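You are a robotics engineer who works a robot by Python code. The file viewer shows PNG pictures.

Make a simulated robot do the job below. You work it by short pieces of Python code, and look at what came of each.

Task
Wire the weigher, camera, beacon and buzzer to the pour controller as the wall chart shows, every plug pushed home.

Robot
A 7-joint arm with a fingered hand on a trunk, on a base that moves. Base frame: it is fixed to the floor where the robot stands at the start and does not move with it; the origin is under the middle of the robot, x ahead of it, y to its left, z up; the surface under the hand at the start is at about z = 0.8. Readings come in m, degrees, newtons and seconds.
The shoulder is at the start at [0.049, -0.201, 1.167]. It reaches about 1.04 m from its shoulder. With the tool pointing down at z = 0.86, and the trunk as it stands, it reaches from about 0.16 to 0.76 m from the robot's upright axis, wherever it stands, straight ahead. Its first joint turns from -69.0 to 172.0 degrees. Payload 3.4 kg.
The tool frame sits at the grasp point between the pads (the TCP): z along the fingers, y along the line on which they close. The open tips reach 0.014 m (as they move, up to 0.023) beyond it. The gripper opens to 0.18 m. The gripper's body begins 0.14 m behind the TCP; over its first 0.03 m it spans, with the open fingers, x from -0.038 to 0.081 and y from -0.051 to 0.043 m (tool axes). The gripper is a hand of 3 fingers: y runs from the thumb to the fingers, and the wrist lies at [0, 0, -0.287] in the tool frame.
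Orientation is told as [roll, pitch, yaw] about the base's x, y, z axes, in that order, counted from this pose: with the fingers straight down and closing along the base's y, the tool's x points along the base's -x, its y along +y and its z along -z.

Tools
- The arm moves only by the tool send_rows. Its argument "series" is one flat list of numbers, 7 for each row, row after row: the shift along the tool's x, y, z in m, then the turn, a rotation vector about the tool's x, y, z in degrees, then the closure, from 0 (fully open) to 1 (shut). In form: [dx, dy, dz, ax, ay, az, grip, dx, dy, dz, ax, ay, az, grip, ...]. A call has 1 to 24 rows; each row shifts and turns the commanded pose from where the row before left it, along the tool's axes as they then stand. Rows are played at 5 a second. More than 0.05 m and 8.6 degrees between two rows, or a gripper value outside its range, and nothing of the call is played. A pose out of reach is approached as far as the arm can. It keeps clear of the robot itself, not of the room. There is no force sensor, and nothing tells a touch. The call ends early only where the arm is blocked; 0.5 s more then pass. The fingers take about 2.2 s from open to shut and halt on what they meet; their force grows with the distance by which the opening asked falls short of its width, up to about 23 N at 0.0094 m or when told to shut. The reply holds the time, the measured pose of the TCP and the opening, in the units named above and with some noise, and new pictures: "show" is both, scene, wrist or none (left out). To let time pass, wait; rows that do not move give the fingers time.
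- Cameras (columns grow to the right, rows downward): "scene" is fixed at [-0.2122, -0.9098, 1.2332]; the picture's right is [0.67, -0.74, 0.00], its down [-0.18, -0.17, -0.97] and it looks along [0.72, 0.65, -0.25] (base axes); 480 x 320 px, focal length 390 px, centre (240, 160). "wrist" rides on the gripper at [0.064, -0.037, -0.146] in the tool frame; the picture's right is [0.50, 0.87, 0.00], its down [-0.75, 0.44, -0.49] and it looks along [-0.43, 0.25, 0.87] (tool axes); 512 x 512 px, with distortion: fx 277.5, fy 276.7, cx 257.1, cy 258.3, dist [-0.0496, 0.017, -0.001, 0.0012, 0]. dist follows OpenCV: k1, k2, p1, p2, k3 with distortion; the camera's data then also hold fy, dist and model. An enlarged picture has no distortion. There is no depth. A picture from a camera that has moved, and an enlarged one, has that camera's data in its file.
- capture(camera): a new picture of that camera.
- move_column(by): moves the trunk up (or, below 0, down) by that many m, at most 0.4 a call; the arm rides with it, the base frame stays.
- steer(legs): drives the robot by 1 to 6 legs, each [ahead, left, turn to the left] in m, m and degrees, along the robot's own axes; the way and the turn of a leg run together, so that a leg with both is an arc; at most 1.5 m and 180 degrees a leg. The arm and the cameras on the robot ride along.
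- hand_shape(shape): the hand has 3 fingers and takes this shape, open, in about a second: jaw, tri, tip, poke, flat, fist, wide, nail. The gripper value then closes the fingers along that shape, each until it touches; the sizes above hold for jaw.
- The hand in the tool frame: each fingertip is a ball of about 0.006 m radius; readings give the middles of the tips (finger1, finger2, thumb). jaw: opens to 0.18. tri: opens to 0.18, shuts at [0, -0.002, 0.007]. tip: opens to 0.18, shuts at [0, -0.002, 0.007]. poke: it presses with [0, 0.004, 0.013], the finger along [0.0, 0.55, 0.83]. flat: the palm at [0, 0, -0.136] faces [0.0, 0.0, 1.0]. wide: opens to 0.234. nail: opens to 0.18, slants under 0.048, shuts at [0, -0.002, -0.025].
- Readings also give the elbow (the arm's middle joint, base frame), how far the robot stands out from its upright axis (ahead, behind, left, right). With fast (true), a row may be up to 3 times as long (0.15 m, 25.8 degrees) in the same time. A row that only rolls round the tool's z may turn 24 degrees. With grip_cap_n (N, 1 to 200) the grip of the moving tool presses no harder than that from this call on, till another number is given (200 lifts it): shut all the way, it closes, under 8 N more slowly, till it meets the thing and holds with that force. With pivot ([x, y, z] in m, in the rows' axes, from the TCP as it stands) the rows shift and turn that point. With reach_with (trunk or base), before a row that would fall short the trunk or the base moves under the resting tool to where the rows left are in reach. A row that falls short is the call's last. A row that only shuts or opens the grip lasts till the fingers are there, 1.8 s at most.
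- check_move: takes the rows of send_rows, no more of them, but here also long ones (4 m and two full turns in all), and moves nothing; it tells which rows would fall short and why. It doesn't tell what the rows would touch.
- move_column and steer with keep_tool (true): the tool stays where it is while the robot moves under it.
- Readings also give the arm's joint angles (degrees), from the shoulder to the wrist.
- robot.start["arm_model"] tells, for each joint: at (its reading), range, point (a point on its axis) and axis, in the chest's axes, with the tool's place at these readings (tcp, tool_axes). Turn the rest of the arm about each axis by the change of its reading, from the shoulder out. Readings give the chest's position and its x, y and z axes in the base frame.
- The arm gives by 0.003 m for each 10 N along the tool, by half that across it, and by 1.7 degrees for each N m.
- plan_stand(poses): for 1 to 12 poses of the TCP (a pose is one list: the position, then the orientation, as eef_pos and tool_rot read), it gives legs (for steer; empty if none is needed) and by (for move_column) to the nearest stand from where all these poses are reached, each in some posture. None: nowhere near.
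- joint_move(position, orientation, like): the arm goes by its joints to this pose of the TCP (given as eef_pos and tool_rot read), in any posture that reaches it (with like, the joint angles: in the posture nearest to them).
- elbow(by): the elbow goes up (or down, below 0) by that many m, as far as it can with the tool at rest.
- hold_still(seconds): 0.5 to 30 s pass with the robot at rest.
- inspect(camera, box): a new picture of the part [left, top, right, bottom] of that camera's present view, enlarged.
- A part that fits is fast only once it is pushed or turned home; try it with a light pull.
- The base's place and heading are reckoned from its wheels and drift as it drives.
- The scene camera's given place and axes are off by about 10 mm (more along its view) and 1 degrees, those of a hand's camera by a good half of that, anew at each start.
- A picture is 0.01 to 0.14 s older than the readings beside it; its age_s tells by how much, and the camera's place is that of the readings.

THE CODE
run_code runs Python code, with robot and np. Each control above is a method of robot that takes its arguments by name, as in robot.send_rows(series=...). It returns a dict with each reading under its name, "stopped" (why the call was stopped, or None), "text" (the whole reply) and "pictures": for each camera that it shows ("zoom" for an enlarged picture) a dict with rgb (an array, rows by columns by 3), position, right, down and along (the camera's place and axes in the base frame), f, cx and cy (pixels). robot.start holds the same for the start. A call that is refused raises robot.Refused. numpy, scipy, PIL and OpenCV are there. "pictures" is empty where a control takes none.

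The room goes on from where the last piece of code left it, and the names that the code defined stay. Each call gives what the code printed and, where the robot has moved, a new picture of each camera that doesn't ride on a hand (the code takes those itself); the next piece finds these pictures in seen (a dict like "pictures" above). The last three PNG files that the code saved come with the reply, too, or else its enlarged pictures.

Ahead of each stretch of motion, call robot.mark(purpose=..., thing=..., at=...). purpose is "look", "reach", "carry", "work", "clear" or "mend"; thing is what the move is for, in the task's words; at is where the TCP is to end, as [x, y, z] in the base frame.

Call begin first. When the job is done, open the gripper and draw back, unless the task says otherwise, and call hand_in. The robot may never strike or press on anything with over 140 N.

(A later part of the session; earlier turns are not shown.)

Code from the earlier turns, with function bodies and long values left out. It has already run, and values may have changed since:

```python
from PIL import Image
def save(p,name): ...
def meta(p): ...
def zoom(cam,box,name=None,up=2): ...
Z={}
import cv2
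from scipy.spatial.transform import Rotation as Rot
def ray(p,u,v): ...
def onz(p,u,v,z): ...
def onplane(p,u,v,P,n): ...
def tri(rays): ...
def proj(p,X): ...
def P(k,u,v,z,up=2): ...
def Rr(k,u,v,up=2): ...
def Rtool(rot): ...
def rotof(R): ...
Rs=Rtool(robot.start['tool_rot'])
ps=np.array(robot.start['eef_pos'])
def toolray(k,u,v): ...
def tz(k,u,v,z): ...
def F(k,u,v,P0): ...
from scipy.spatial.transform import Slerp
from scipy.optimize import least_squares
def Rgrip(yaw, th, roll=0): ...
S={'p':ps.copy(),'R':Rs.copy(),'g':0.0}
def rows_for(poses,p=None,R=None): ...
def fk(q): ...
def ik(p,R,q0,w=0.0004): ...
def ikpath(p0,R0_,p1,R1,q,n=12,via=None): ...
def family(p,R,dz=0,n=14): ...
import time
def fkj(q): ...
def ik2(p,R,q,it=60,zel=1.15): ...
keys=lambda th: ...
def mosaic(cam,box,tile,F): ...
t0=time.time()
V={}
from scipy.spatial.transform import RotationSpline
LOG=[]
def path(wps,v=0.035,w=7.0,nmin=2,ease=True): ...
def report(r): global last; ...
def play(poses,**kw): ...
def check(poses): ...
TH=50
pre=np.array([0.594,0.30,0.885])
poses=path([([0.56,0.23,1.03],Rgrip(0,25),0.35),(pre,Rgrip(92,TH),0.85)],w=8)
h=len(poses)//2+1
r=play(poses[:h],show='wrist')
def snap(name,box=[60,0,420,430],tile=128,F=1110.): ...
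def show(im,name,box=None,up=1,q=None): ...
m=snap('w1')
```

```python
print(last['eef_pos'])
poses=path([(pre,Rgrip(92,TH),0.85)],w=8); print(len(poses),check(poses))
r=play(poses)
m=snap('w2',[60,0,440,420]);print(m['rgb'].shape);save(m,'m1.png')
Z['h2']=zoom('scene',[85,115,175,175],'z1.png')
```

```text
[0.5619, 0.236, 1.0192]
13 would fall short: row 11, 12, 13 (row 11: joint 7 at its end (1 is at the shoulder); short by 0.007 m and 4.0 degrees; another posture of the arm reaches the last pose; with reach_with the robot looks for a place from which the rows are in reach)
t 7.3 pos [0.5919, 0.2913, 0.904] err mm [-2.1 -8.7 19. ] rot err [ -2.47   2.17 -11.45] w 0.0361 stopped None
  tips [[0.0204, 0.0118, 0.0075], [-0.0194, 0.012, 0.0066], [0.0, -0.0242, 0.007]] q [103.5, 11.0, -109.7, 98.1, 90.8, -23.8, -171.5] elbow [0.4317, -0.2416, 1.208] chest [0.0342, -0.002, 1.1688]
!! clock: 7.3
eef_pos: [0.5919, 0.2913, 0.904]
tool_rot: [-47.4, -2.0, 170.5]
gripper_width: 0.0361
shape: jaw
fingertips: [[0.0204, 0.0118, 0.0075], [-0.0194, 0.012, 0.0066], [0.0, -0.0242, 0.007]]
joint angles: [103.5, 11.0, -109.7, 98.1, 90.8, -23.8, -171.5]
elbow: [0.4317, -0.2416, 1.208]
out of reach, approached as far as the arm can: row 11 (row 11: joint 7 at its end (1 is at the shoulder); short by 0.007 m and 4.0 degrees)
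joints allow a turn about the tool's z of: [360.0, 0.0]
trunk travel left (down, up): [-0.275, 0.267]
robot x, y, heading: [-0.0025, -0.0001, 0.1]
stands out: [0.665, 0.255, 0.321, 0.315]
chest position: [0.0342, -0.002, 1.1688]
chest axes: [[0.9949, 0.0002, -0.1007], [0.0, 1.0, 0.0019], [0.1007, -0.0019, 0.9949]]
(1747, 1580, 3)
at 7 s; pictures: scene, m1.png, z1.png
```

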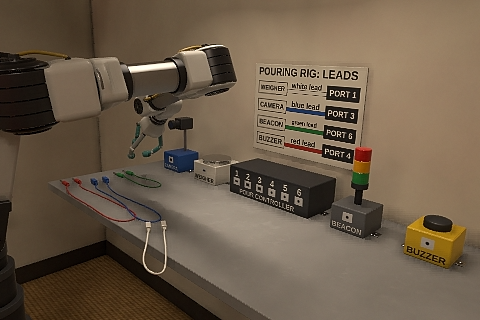

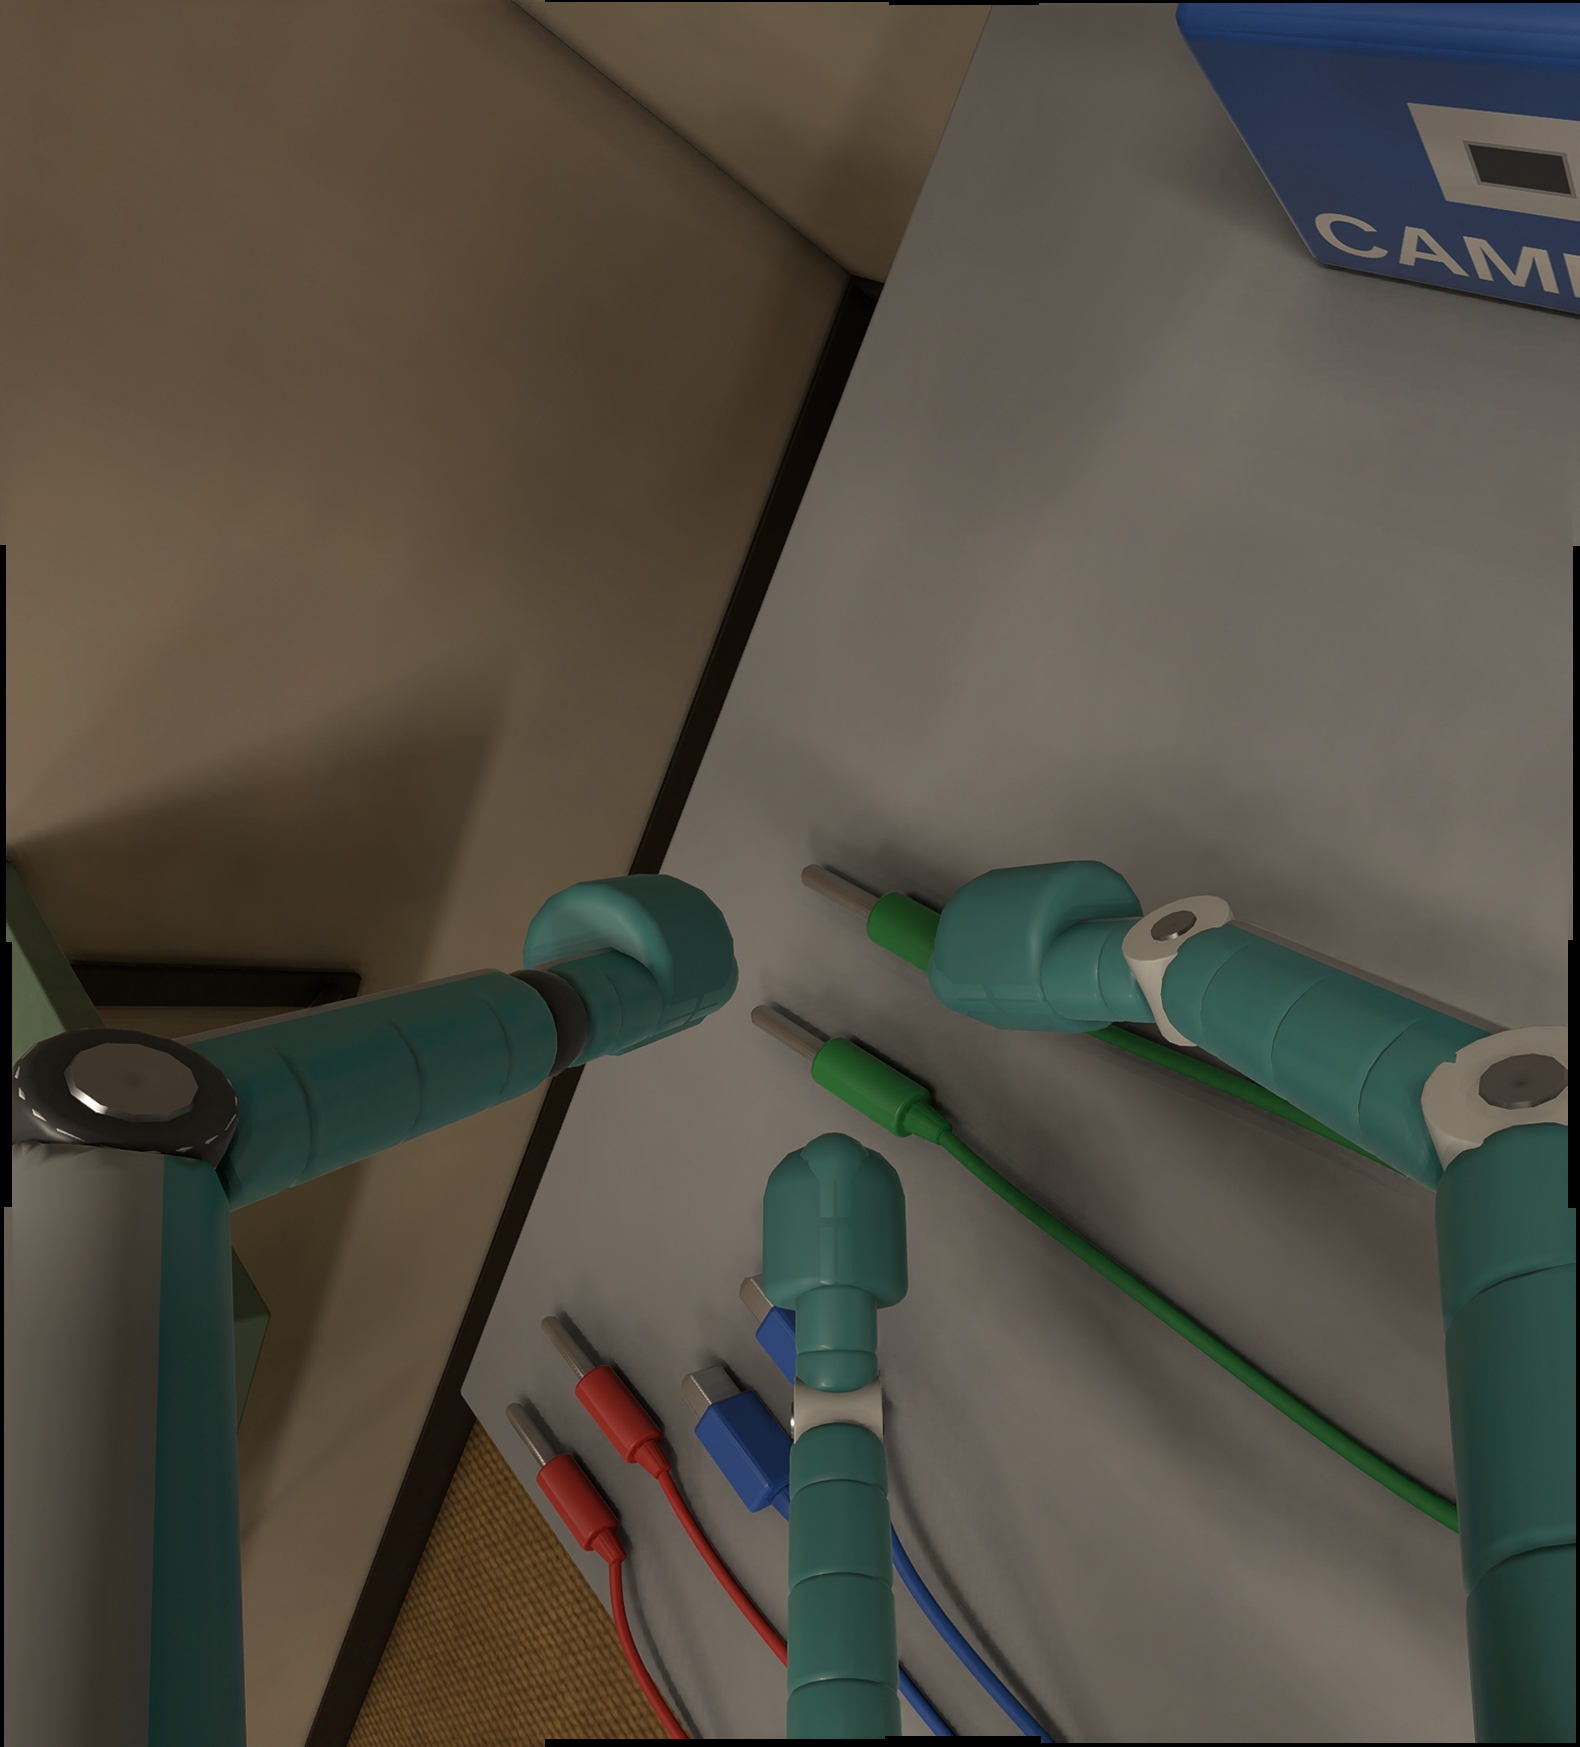

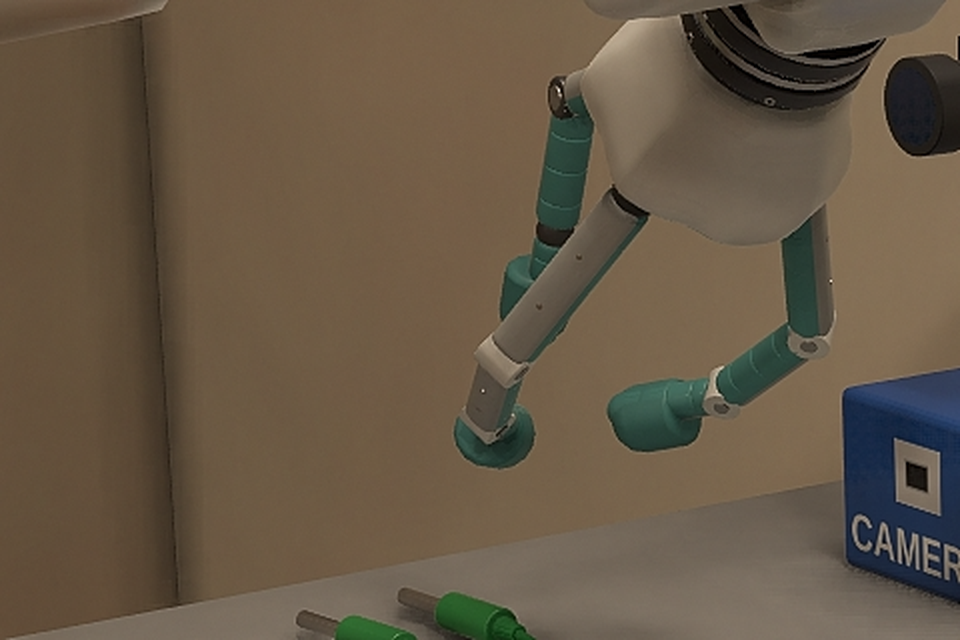

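```python
k=2640/2576
OBS={
'w0':{'tabFL':(1847,571),'tabBL':(1097,1417),'cBR':(993,1130),'cBL':(1040,1155),'cTL':(1040,1181),'cTR':(990,1155),'cH':(1015,1155),'wH':(631,954),
      'gBtip':(1350,975),'gAtip':(1399,903),'rAtip':(1742,585),'gBrel':(1232,916),'gArel':(1277,846),'rBrel':(1555,586),'rArel':(1629,493),'bBrel':(1345,676),'bArel':(1413,595),
      'scC':(872,1130),'scW':(742,1082),'p2a':(48,678),'p2b':(89,659),'p2c':(170,690),'p2d':(130,709)},
'w1':{'tabFL':(1098,1727),'tabBL':(186,686),'cBR':(608,631),'cBL':(566,696),'cTL':(520,694),'cTR':(566,623),'cH':(565,662),
      'gBtip':(754,1158),'gAtip':(832,1234),'rAtip':(1110,1646),'rBtip':(1034,1559),'gBrel':(856,1032),'gArel':(940,1109),'rBrel':(1172,1477),'rArel':(1254,1569),'bBrel':(1137,1237),'bArel':(1214,1332),
      'scC':(633,426),'scW':(739,200)},
'w2':{'tabFL':(461,1391),'cBL':(1446,201),'cTL':(1407,103),'cH':(1520,169),'gBtip':(812,875),'gAtip':(761,1015),'rAtip':(513,1411),'rBtip':(548,1324),'gArel':(944,1134),'rBrel':(662,1470),'rArel':(617,1557)},
's0':{n:(u*k,v*k) for n,(u,v) in {'tabFL':(48,455),'cTL':(755,300),'cTR':(780,306),'cBR':(780,342),'cBL':(755,335),'cH':(767,321),'wH':(961,385),'gBtip':(486,387),'gAtip':(431,400),'rBtip':(190,432),'rAtip':(122,443),
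      'p2a':(1199,442),'p2d':(1236,454),'p2c':(1235,495),'p2b':(1198,483),'scC':(881,386),'gBrel':(550,407),'gArel':(496,420)}.items()}}
def refine(view,names,win=6):
    g=cv2.cvtColor(V[view]['rgb'],cv2.COLOR_RGB2GRAY).astype(np.float32)
    for n in names:
        if n in OBS[view]:
            c=cv2.cornerSubPix(g,np.array([[OBS[view][n]]],np.float32),(win,win),(-1,-1),(3,40,0.001))[0,0]
            if np.linalg.norm(c-OBS[view][n])<4: OBS[view][n]=tuple(map(float,c))
for v in OBS: refine(v,['tabFL','cBR','cBL','cTL','cTR','p2a','p2b','p2c','p2d'])
def sheet(items,name,h=22,up=4,cols=9):
    ims=[]
    for view,n,(u,v) in items:
        im=V[view]['rgb'];M=np.array([[up,0,(h-u)*up],[0,up,(h-v)*up]],float)
        c=cv2.warpAffine(im,M,(2*h*up,2*h*up),flags=cv2.INTER_CUBIC); c=np.clip(255*(c/255.)**0.7,0,255).astype(np.uint8)
        cv2.drawMarker(c,(h*up,h*up),(255,255,0),cv2.MARKER_CROSS,12,1);cv2.putText(c,view+' '+n,(2,12),0,0.45,(255,255,255),1);ims.append(c)
    while len(ims)%cols: ims.append(ims[0]*0)
    Image.fromarray(np.vstack([np.hstack(ims[i:i+cols]) for i in range(0,len(ims),cols)])).save(name)
sheet([(v,n,q) for v in OBS for n,q in OBS[v].items()],'sheet.png')
```

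```text
at 7 s; pictures: sheet.png
```

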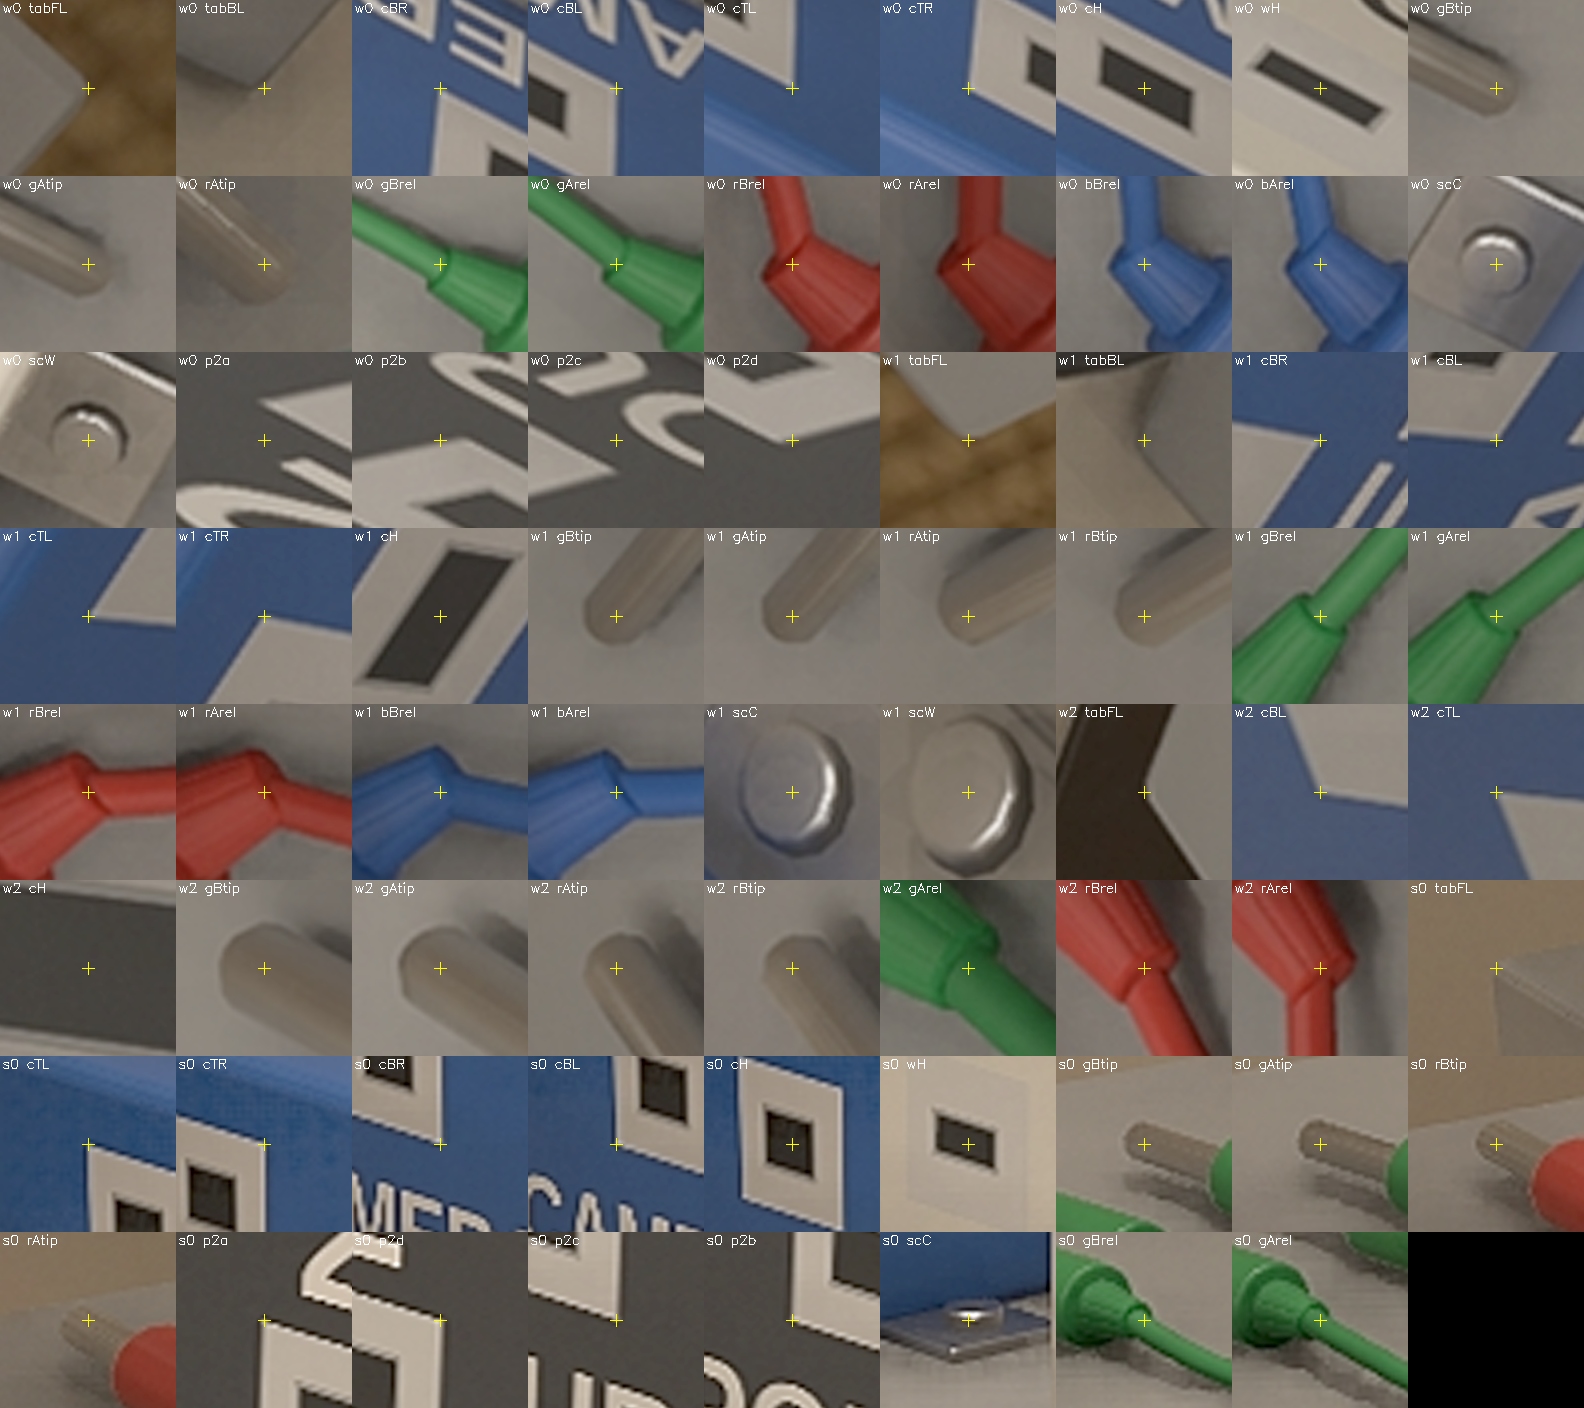

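```python
OBS['w0'].update(p2a=(128,709),p2d=(48,669),p2c=(96,659),p2b=(170,697),tabBL=(1094,1417));OBS['s0']['tabFL']=(48*k,455*k+1)
refine('w0',['p2a','p2b','p2c','p2d'])
V['w0'].update(tp=ps,tR=Rs,tips=np.array(robot.start['fingertips']))
V['w1']['tR']=Rtool(LOG[0]['tool_rot']);V['w2']['tR']=Rtool(LOG[1]['tool_rot'])
def camR(m):
    U,_,Wt=np.linalg.svd(np.c_[m['right'],m['down'],m['along']]);return U@Wt
for v in ['w0','w1','w2']:
    m=V[v];print(v,m['tR'].T@(m['position']-m['tp']),Rot.from_matrix(m['tR'].T@camR(m)).as_rotvec(degrees=True))
# ball centres seen in the wrist pictures (circle fits on the visible arcs)
def circ(pts):
    pts=np.array(pts,float);s=least_squares(lambda x:np.linalg.norm(pts-x[:2],axis=1)-x[2],[*pts.mean(0),35]);return s.x
show(V['w2'],'z1.png',[500,820,1200,1340],2)
show(V['w1'],'z2.png',[740,1280,940,1500],4)
```

```text
w0 [ 0.0651 -0.0369 -0.1459] [-26.8697 -15.3391  58.5496]
w1 [ 0.0637 -0.0368 -0.1458] [-26.7104 -15.3878  58.6182]
w2 [ 0.0629 -0.0367 -0.1465] [-26.8036 -15.4478  58.5674]
at 7 s; pictures: z1.png, z2.png
```

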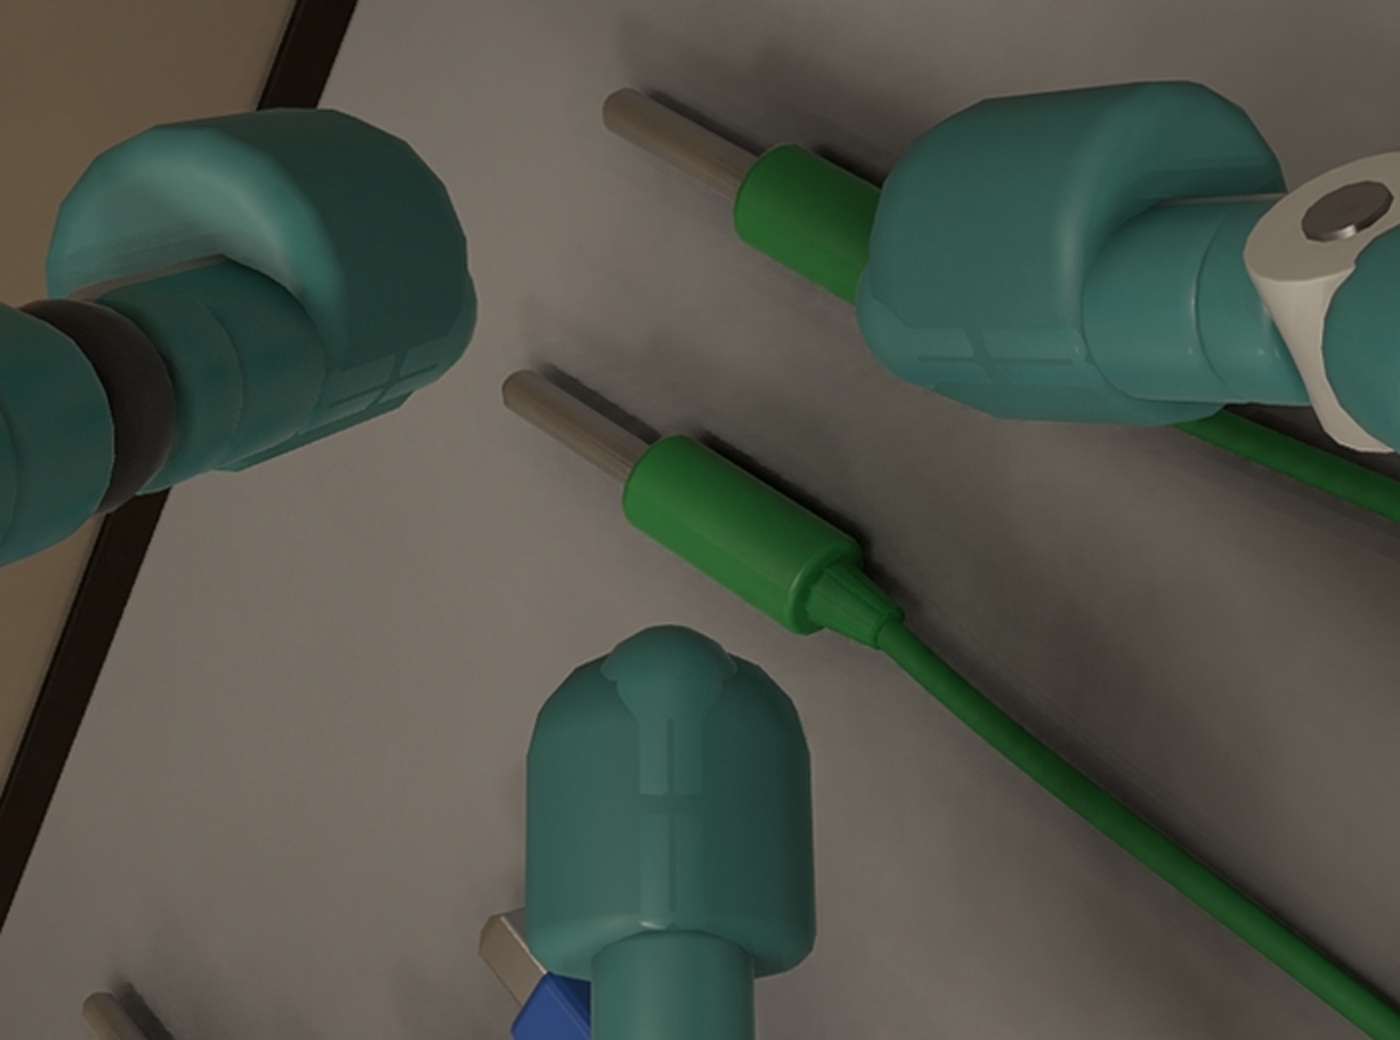

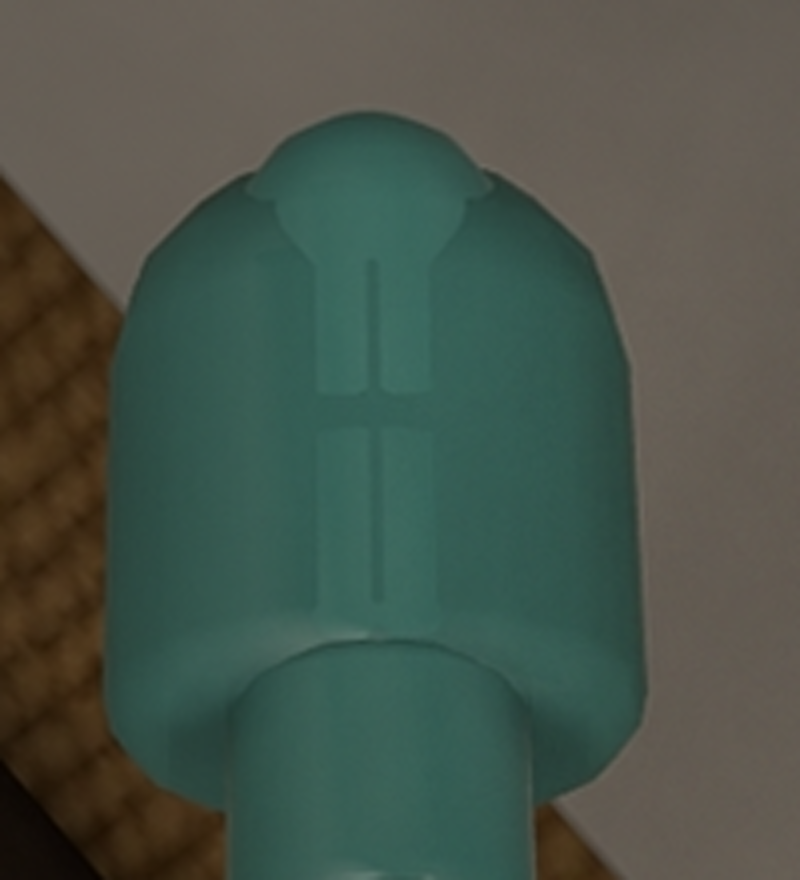

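```python
def tipsym(tips):
    t=np.array(tips);r_=np.mean(np.hypot(t[:,0],t[:,1]));z=0.0072
    return np.array([[.866*r_,.5*r_,z],[-.866*r_,.5*r_,z],[0,-r_,z]])
SIL=[]
for i,pts in ((1,[(602,665),(640,632),(670,625),(705,635),(735,662)]),(2,[(468,272),(477,305),(470,335),(450,362)]),(0,[(862,280),(857,312),(868,345),(890,372)])):
    for u,v in pts: SIL.append(('w2',i,(500+(u+.5)/2-.5,820+(v+.5)/2-.5)))
for u,v in [(246,187),(275,150),(330,117),(370,111),(415,120),(462,147),(493,185)]: SIL.append(('w1',1,(740+(u+.5)/4-.5,1280+(v+.5)/4-.5)))
for u,v in [(1165,850),(1170,868),(1171,826)]: SIL.append(('w1',0,(u,v)))
for u,v in [(500,850),(496,868),(497,833)]: SIL.append(('w1',2,(u,v)))
for u,v in [(1081,1446),(1056,1460),(1106,1460)]: SIL.append(('w0',1,(u,v)))
tc_nom=np.array([0.064,-0.037,-0.146]); Rc_nom=Rot.from_rotvec([-26.79,-15.39,58.58],degrees=True).as_matrix()
def toolpose(m):
    R=camR(m)@Rc_nom.T; return np.array(m['position'])-R@tc_nom,R
CAL={'wrist':np.zeros(6),'scene':np.zeros(6)}
def campose(m,c=None,n=None):
    c=CAL[m['cam']] if c is None else c
    if n is not None: c=c+n
    R=camR(m);return np.array(m['position'])+R@c[:3],R@Rot.from_rotvec(c[3:]).as_matrix()
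def pj(m,X,pose=None):
    o,R=campose(m) if pose is None else pose;q=(np.asarray(X)-o)@R
    return np.stack([m['cx']+m['f']*q[...,0]/q[...,2],m['cy']+m['f']*q[...,1]/q[...,2]],-1)
def ry(m,u,v,pose=None):
    o,R=campose(m) if pose is None else pose;d=R@np.array([(u-m['cx'])/m['f'],(v-m['cy'])/m['f'],1]);return o,d/np.linalg.norm(d)
def oz(m,u,v,z):
    o,d=ry(m,u,v);return o+d*(z-o[2])/d[2]
PTS={}
def BA(sn=(0.0002,0.0005),verbose=True):
    cnt={}
    for v in OBS:
        for n in OBS[v]: cnt.setdefault(n,[]).append(v)
    names=[n for n in cnt if len(cnt[n])>1];views=[v for v in OBS if V[v]['cam']=='wrist']
    X0=np.array([PTS[n] if n in PTS else tri([ry(V[v],*OBS[v][n]) for v in cnt[n]])[0] for n in names])
    nv=len(views)
    def f(x,split=False):
        c={'wrist':x[:6],'scene':x[6:12]};N=x[13:13+6*nv].reshape(-1,6);X=x[13+6*nv:].reshape(-1,3);res=[];lab=[]
        for v in OBS:
            m=V[v];pose=campose(m,c[m['cam']],N[views.index(v)] if v in views else None)
            ns=[n for n in OBS[v] if n in names]
            e=pj(m,X[[names.index(n) for n in ns]],pose)-np.array([OBS[v][n] for n in ns])
            sg=np.array([1.6 if ('tip' in n or 'rel' in n or n[:2]=='sc' or n=='tabBL') else 0.7 for n in ns])
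            res+=list((e/sg[:,None]).ravel());lab+=[(v,n) for n in ns for _ in(0,1)]
        for v,i,(u,w) in SIL:
            m=V[v];o,d=ry(m,u,w,campose(m,c['wrist']));p,R=toolpose(m)
            res.append((np.linalg.norm(np.cross(p+R@tipsym(m['tips'])[i]-o,d))-x[12])/0.0006);lab.append((v,'sil%d'%i))
        if split: return res,lab
        return np.r_[res,x[:3]/0.005,x[3:6]/0.01,x[6:9]/0.012,x[9:12]/0.02,(x[12]-0.006)/0.0003,(N[:,:3]/sn[0]).ravel(),(N[:,3:]/sn[1]).ravel()]
    s=least_squares(f,np.r_[CAL['wrist'],CAL['scene'],0.006,np.zeros(6*nv),X0.ravel()],loss='soft_l1',f_scale=2,x_scale=0.001)
    x=s.x;CAL['wrist']=x[:6];CAL['scene']=x[6:12]
    for n,X in zip(names,x[13+6*nv:].reshape(-1,3)): PTS[n]=X
    res,lab=f(x,True);sd=np.sqrt(np.diag(np.linalg.inv(s.jac.T@s.jac)))
    if verbose:
        print('rms',np.sqrt(np.mean(np.square(res))),'ball',x[12]);print('wrist',x[:3]*1000,np.degrees(x[3:6]),'sd',sd[:3]*1000,np.degrees(sd[3:6]));print('scene',x[6:9]*1000,np.degrees(x[9:12]))
        print('view noise',{v:np.round(np.r_[n[:3]*1000,np.degrees(n[3:])],2).tolist() for v,n in zip(views,x[13:13+6*nv].reshape(-1,6))})
        print([(l,round(float(r_),1)) for r_,l in zip(res,lab) if abs(r_)>2])
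    return names
for n in BA(): print(n,PTS[n])
```

```text
rms 0.38960628229278044 ball 0.006174833436269494
wrist [-3.1934 -5.6297  0.7334] [0.3025 0.4031 0.3303] sd [0.2817 0.329  0.7347] [0.0619 0.0683 0.1613]
scene [ 2.7961 -5.7911 21.5407] [-0.1346  0.621  -1.3147]
view noise {'w0': [-0.1, -0.0, -0.09, 0.0, -0.01, 0.0], 'w1': [0.07, 0.08, 0.21, -0.01, 0.01, -0.0], 'w2': [-0.04, -0.07, -0.1, 0.01, 0.0, 0.0]}
[]
tabFL [0.3344 0.4644 0.7981]
tabBL [0.9177 0.4422 0.7912]
cBR [0.7348 0.2734 0.8326]
cBL [0.7363 0.3015 0.8325]
cTL [0.7361 0.3014 0.8568]
cTR [0.735  0.2734 0.8565]
cH [0.7353 0.2874 0.8445]
wH [0.7266 0.088  0.8435]
gBtip [0.5852 0.3908 0.8059]
gAtip [0.5439 0.3889 0.806 ]
rAtip [0.3628 0.4258 0.8069]
gBrel [0.5885 0.3232 0.8067]
gArel [0.5489 0.3214 0.8066]
rBrel [0.4011 0.3577 0.8062]
rArel [0.3603 0.3599 0.8065]
bBrel [0.4732 0.3019 0.8117]
bArel [0.4336 0.307  0.8108]
scC [0.7835 0.2259 0.803 ]
scW [0.7794 0.1554 0.8194]
p2a [ 0.7177 -0.1127  0.8558]
p2b [ 0.7177 -0.1126  0.8316]
p2c [ 0.7164 -0.1405  0.8314]
p2d [ 0.7162 -0.1405  0.8557]
rBtip [0.4038 0.4248 0.8063]
at 7 s; pictures: none, as the robot has not moved
```

```python
from scipy.ndimage import map_coordinates, gaussian_filter
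from scipy.spatial import ConvexHull
# plug frame: x forward (origin on the body's front face), y left, z up
def parts(D):
    a=np.linspace(0,2*np.pi,33)[:-1];ring=lambda x,r:np.c_[np.full(32,x),r*np.cos(a),r*np.sin(a)]
    rect=lambda x,w,h:np.array([[x,sy*w/2,sz*h/2] for sy in(-1,1) for sz in(-1,1)])
    if D['kind']=='round':
        b=D.get('bev',0.001)
        body=np.r_[ring(0,D['r']-b),ring(-b,D['r']),ring(-D['L']+b,D['r']),ring(-D['L'],D['r']-b)]
        pin=np.r_[ring(0,D['rp']),ring(D['Lp']-0.002,D['rp']),ring(D['Lp'],D['rp']*0.6)]
    else:
        b=D.get('bev',0.0008);w,h,L=D['w'],D['h'],D['L']
        body=np.r_[rect(0,w-2*b,h-2*b),rect(-b,w,h-2*b),rect(-b,w-2*b,h),rect(-L+b,w,h-2*b),rect(-L+b,w-2*b,h),rect(-L,w-2*b,h-2*b)]
        pin=np.r_[rect(0,D['wp'],D['hp']),rect(D['Lp']-0.0015,D['wp'],D['hp']),rect(D['Lp'],D['wp']-0.002,D['hp']-0.002)]
    rel=np.r_[ring(-D['L'],D['r1']),ring(-D['L']-D['Lr'],D['r2'])]
    return {'body':body,'pin':pin,'rel':rel}
def hulls(m,D,p,R):
    out={}
    for k_,X in parts(D).items():
        uv=pj(m,X@R.T+p);out[k_]=uv[ConvexHull(uv).vertices]
    return out
def overlay(m,items,name,margin=70,size=900,extra=(),gam=0.75,box=None):
    hs=[h for D,p,R in items for h in hulls(m,D,p,R).values()]+[pj(m,np.array(e)) for e in extra]
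    al=np.vstack(hs);l,t=(al.min(0)-margin).astype(int);r_,b=(al.max(0)+margin).astype(int)
    if box is not None: l,t,r_,b=box
    up=size/max(r_-l,b-t);M=np.array([[up,0,-l*up],[0,up,-t*up]])
    c=cv2.warpAffine(m['rgb'],M,(int((r_-l)*up),int((b-t)*up)),flags=cv2.INTER_CUBIC);c=np.clip(255*(c/255.)**gam,0,255).astype(np.uint8)
    for h in hs: cv2.polylines(c,[np.round((h-[l,t])*up*16).astype(np.int32)],True,(255,255,0),1,cv2.LINE_AA,4)
    if name: Image.fromarray(c).save(name);print(name,'origin',l,t,'up',round(up,3))
    return c
def hcat(ims,name):
    H=max(i.shape[0] for i in ims);Image.fromarray(np.hstack([np.pad(i,((0,H-i.shape[0]),(0,4),(0,0))) for i in ims])).save(name)
def Rz(a): return Rot.from_euler('z',a,degrees=True).as_matrix()
DG=dict(kind='round',r=0.0062,L=0.030,rp=0.003,Lp=0.030,r1=0.0047,r2=0.003,Lr=0.010)
def from2(tip,rel,D):
    d=(tip-rel);d[2]=0;d/=np.linalg.norm(d);p=rel+d*(D['L']+D['Lr']);return p,Rz(np.degrees(np.arctan2(d[1],d[0])))
gA=from2(PTS['gAtip'],PTS['gArel'],DG);gB=from2(PTS['gBtip'],PTS['gBrel'],DG);gA[0][2]=gB[0][2]=0.8062
hcat([overlay(V[v],[(DG,*gA),(DG,*gB)],None,25,640) for v in('w1','w2','s0')],'z1.png')
DB=dict(kind='box',w=0.020,h=0.012,L=0.030,wp=0.012,hp=0.008,Lp=0.012,r1=0.005,r2=0.0035,Lr=0.010)
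Rx=lambda a:Rot.from_euler('x',a,degrees=True).as_matrix()
bA=(PTS['bArel']+Rz(82)@[0.04,0,0],Rz(82)@Rx(90));bA[0][2]=0.8105
hcat([overlay(V[v],[(DB,*bA)],None,20,480) for v in('w0','w1','w2','s0')],'z2.png')
```

```text
at 7 s; pictures: z1.png, z2.png
```

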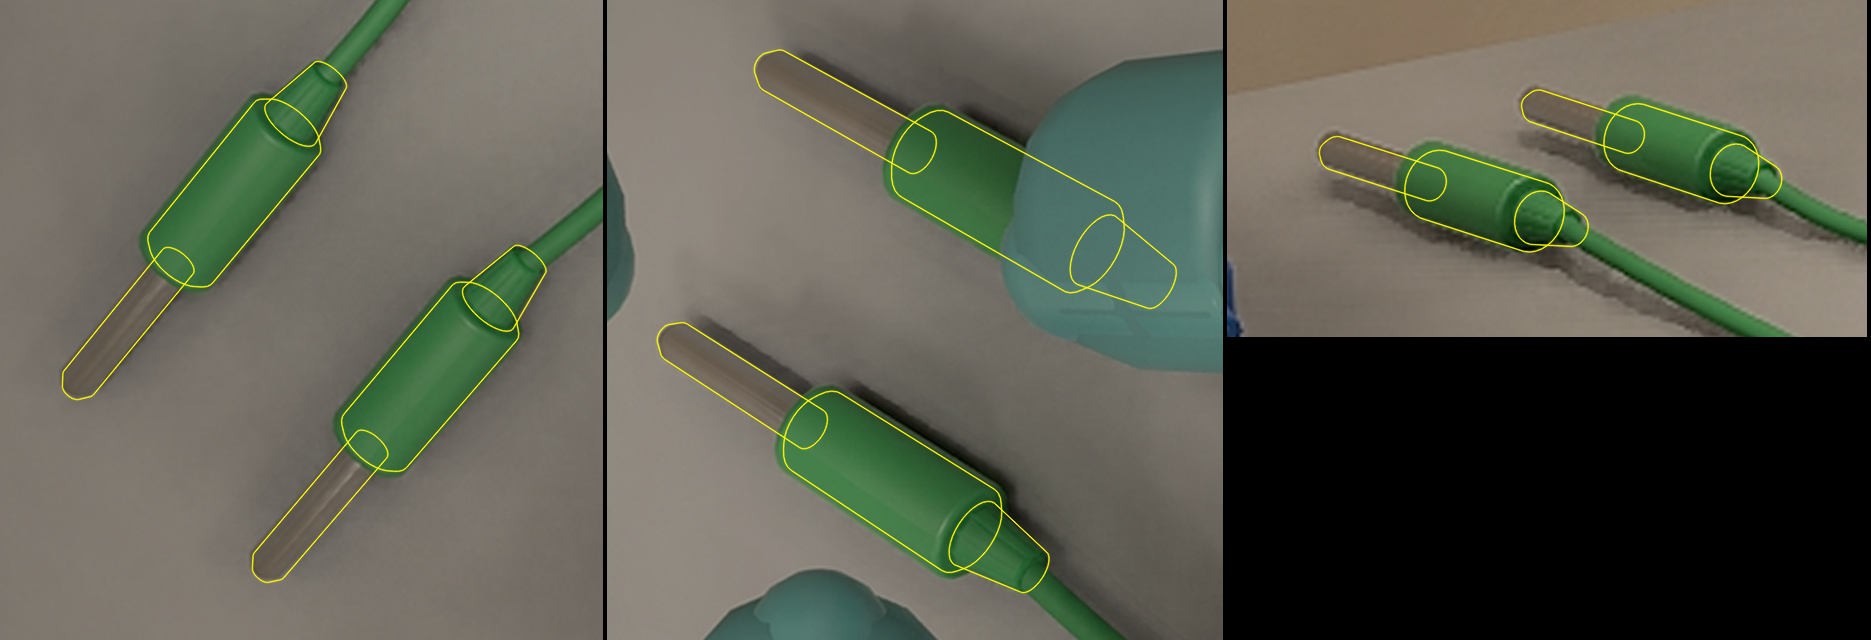

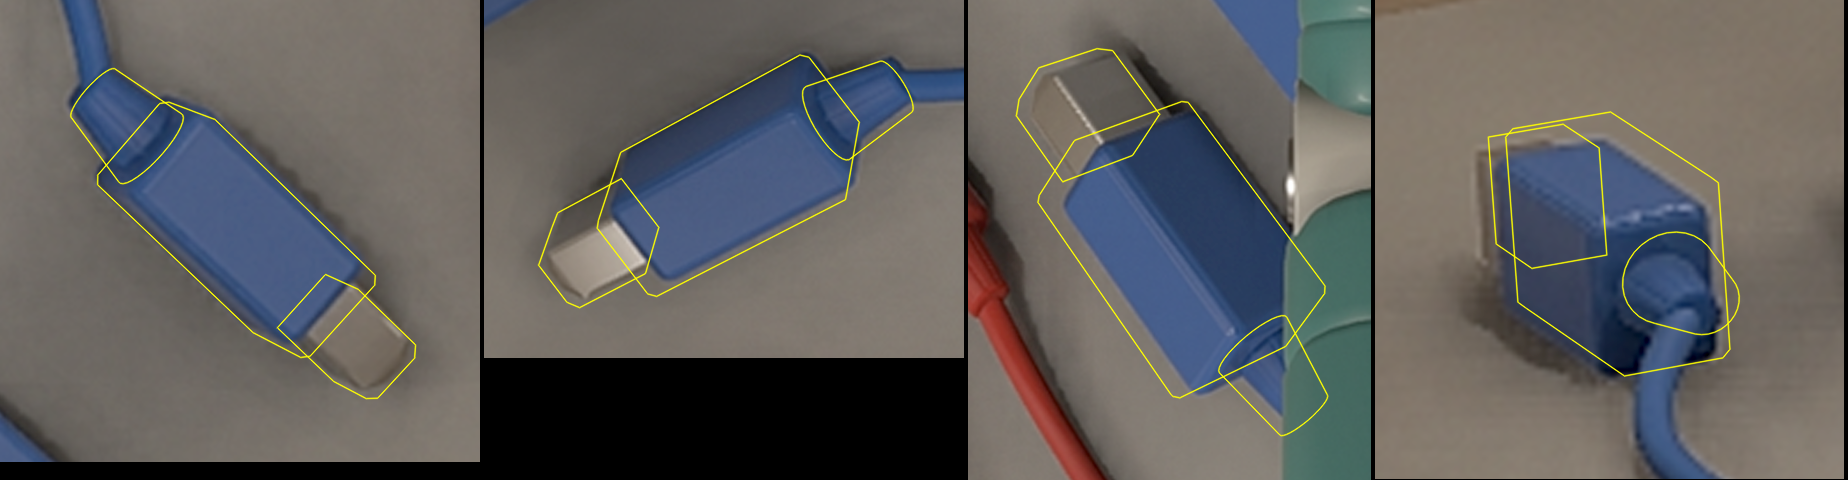

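```python
def colmask(im,col):
    f=im.astype(np.float32)+3;R_,G_,B_=f[...,0],f[...,1],f[...,2];s=R_+G_+B_
    if col=='green': return np.clip(((G_-np.maximum(R_,B_*1.15))/s-0.0)/0.16,0,1)
    if col=='red': return np.clip(((R_-G_)/s-0.08)/0.24,0,1)
    if col=='blue': return np.clip(((B_-np.maximum(G_*1.1,R_))/s+0.02)/0.15,0,1)
def tealmask(im):
    f=im.astype(np.float32)+3;R_,G_,B_=f[...,0],f[...,1],f[...,2];s=R_+G_+B_
    return ((G_-R_)/s>0.06)&(B_/G_>0.72)&(B_/G_<1.08)
def contour(m,D,p,R,use=('body','rel','pin'),step=3):
    P_=parts(D);H={};out=[]
    for k_,X in P_.items():
        uv=pj(m,X@R.T+p);H[k_]=(ConvexHull(uv),uv)
    for k_ in use:
        h,uv=H[k_];vs=h.vertices
        for a,b in zip(vs,np.roll(vs,-1)):
            e=uv[b]-uv[a];L=np.linalg.norm(e);n=np.array([e[1],-e[0]])/max(L,1e-9)
            for t in (np.arange(max(1,int(L/step)))+.5)/max(1,int(L/step)):
                q=uv[a]+t*e
                if any((H[j][0].equations[:,:2]@q+H[j][0].equations[:,2]).max()<1.5 for j in H if j!=k_ and not(k_=='body' and j=='pin')): continue
                out.append((k_,a,b,t,q,n,min(1,L/step)))
    return out
def edges(m,D,p,R,col,rng=8,use=('body','rel')):
    cs=contour(m,D,p,R,use);al=np.array([c[4] for c in cs]);l,t=np.maximum((al.min(0)-30).astype(int),0);r_,b=(al.max(0)+30).astype(int)
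    im=cv2.GaussianBlur(m['rgb'][t:b,l:r_].astype(np.float32),(0,0),0.7);tm=cv2.dilate(cv2.morphologyEx(tealmask(im).astype(np.uint8),cv2.MORPH_OPEN,np.ones((3,3))),np.ones((7,7)));out=[]
    M=colmask(im,col) if col!='white' else None;G=np.log(im.mean(2)+10)
    s=np.arange(-rng,rng+.01,0.25)
    for c in cs:
        q=c[4][None]+s[:,None]*c[5][None]-[l,t];co=[q[:,1],q[:,0]]
        if (q<0).any() or q[:,0].max()>=im.shape[1]-1 or q[:,1].max()>=im.shape[0]-1: continue
        if c[0]!='pin' and M is not None:
            v=map_coordinates(M,co,order=1);g=-np.gradient(v)*4;thr=0.1
        else:
            v=map_coordinates(G,co,order=1);g=np.abs(np.gradient(v))*4;thr=0.025
        i=np.argmax(g*np.exp(-0.5*(s/rng)**2))
        if g[i]<thr or i<3 or i>len(s)-4: continue
        if map_coordinates(tm,[[q[i,1]],[q[i,0]]],order=0)[0]: continue
        w=g[i-3:i+4].clip(0);out.append(c[:4]+(c[4]+c[5]*(s[i-3:i+4]@w/w.sum()),c[5],c[6]))
    return out
def fitplug(views,D,p,R,col,dims=(),dof='xyzY',prior=None,rngs=(9,6,4,3),use=('body','rel'),verbose=True):
    """dof: letters xyz (base shifts) and Y,P,O (yaw about z, pitch, roll about the plug's own level axes)"""
    D=dict(D);p=np.array(p,float);R=R.copy()
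    for rng in rngs:
        E=[edges(m,D,p,R,col,rng,use) for m in views]
        fw=R[:,0];lf=np.cross([0,0,1],fw);lf/=np.linalg.norm(lf)
        def un(x):
            v=dict(zip(dof,x));D2=dict(D)
            for k_,d in zip(dims,x[len(dof):]): D2[k_]=D[k_]+d
            return D2,p+[v.get('x',0),v.get('y',0),v.get('z',0)],Rot.from_rotvec((np.array([0,0,1])*v.get('Y',0)+lf*v.get('P',0)+fw*v.get('O',0))*30).as_matrix()@R
        def f(x):
            D2,p2,R2=un(x);P_=parts(D2);res=[]
            for m,es in zip(views,E):
                uv={k_:pj(m,X@R2.T+p2) for k_,X in P_.items()}
                res+=[((uv[k_][a]*(1-t)+uv[k_][b]*t)-q)@n*np.sqrt(w) for k_,a,b,t,q,n,w in es]
            return np.r_[res,x*100,prior(p2,R2) if prior else []]
        s=least_squares(f,np.zeros(len(dof)+len(dims)),loss='cauchy',f_scale=0.8,x_scale=0.001,diff_step=None);D,p,R=un(s.x)
    if verbose: print('fit n',[len(e) for e in E],'med',round(float(np.median(np.abs(s.fun))),2),'p',p,'yaw %.1f pitch(up) %.1f roll %.1f'%ypr(R),{k_:round(D[k_]*1000,2) for k_ in dims})
    return D,p,R
def ypr(R):
    a=Rot.from_matrix(R).as_euler('ZYX',degrees=True);return (a[0],-a[1],a[2])
vs=[V[v] for v in('w0','w1','w2')]
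DG,*gA=fitplug(vs,DG,*gA,'green',dims=('r','L','r1','r2','Lr'),dof='xyzYP')
_,*gB=fitplug(vs,DG,*gB,'green',dof='xyzY')
DR=dict(DG);rA=from2(PTS['rAtip'],PTS['rArel'],DR);rB=from2(PTS['rBtip'],PTS['rBrel'],DR)
DR,*rB=fitplug(vs,DR,*rB,'red',dims=('r','L','r1','r2','Lr'),dof='xyzYP');_,*rA=fitplug(vs,DR,*rA,'red',dof='xyzY')
DB['w']=0.017
DB,*bA=fitplug(vs,DB,*bA,'blue',dims=('w','h','L','r1','r2','Lr'),dof='xyzYPO')
_,*bB=fitplug(vs[:2],DB,bA[0]+PTS['bBrel']-PTS['bArel'],bA[1],'blue',dof='xyzYPO')
DG['Lp']=0.029;DR['Lp']=0.029;DB['Lp']=0.011
hcat([overlay(V['w2'],[(DG,*gA),(DG,*gB)],None,25,640),overlay(V['w1'],[(DR,*rA),(DR,*rB)],None,25,640),overlay(V['w2'],[(DR,*rA),(DR,*rB)],None,25,640)],'z1.png')
hcat([overlay(V[v],[(DB,*bA)],None,20,480) for v in('w0','w1','w2','s0')],'z2.png')
```

```text
fit n [82, 95, 113] med 0.28 p [0.5461 0.3618 0.807 ] yaw 94.0 pitch(up) 0.8 roll 0.0 {'r': np.float64(6.71), 'L': np.float64(31.13), 'r1': np.float64(4.48), 'r2': np.float64(2.98), 'Lr': np.float64(9.44)}
fit n [82, 93, 51] med 0.31 p [0.5866 0.3637 0.8068] yaw 93.0 pitch(up) -0.0 roll 0.0 {}
fit n [87, 93, 104] med 0.23 p [0.4032 0.3973 0.8067] yaw 87.3 pitch(up) 0.5 roll 0.0 {'r': np.float64(6.81), 'L': np.float64(30.96), 'r1': np.float64(4.46), 'r2': np.float64(3.0), 'Lr': np.float64(9.64)}
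fit n [89, 95, 89] med 0.28 p [0.3618 0.3993 0.8063] yaw 87.6 pitch(up) -0.0 roll 0.0 {}
fit n [82, 100, 93] med 0.23 p [0.4385 0.3452 0.8085] yaw 82.2 pitch(up) 0.2 roll 89.6 {'w': np.float64(17.47), 'h': np.float64(12.21), 'L': np.float64(29.02), 'r1': np.float64(4.52), 'r2': np.float64(2.92), 'Lr': np.float64(10.17)}
fit n [77, 96] med 0.24 p [0.4783 0.3405 0.8076] yaw 81.8 pitch(up) 0.9 roll 88.8 {}
at 7 s; pictures: z1.png, z2.png
```

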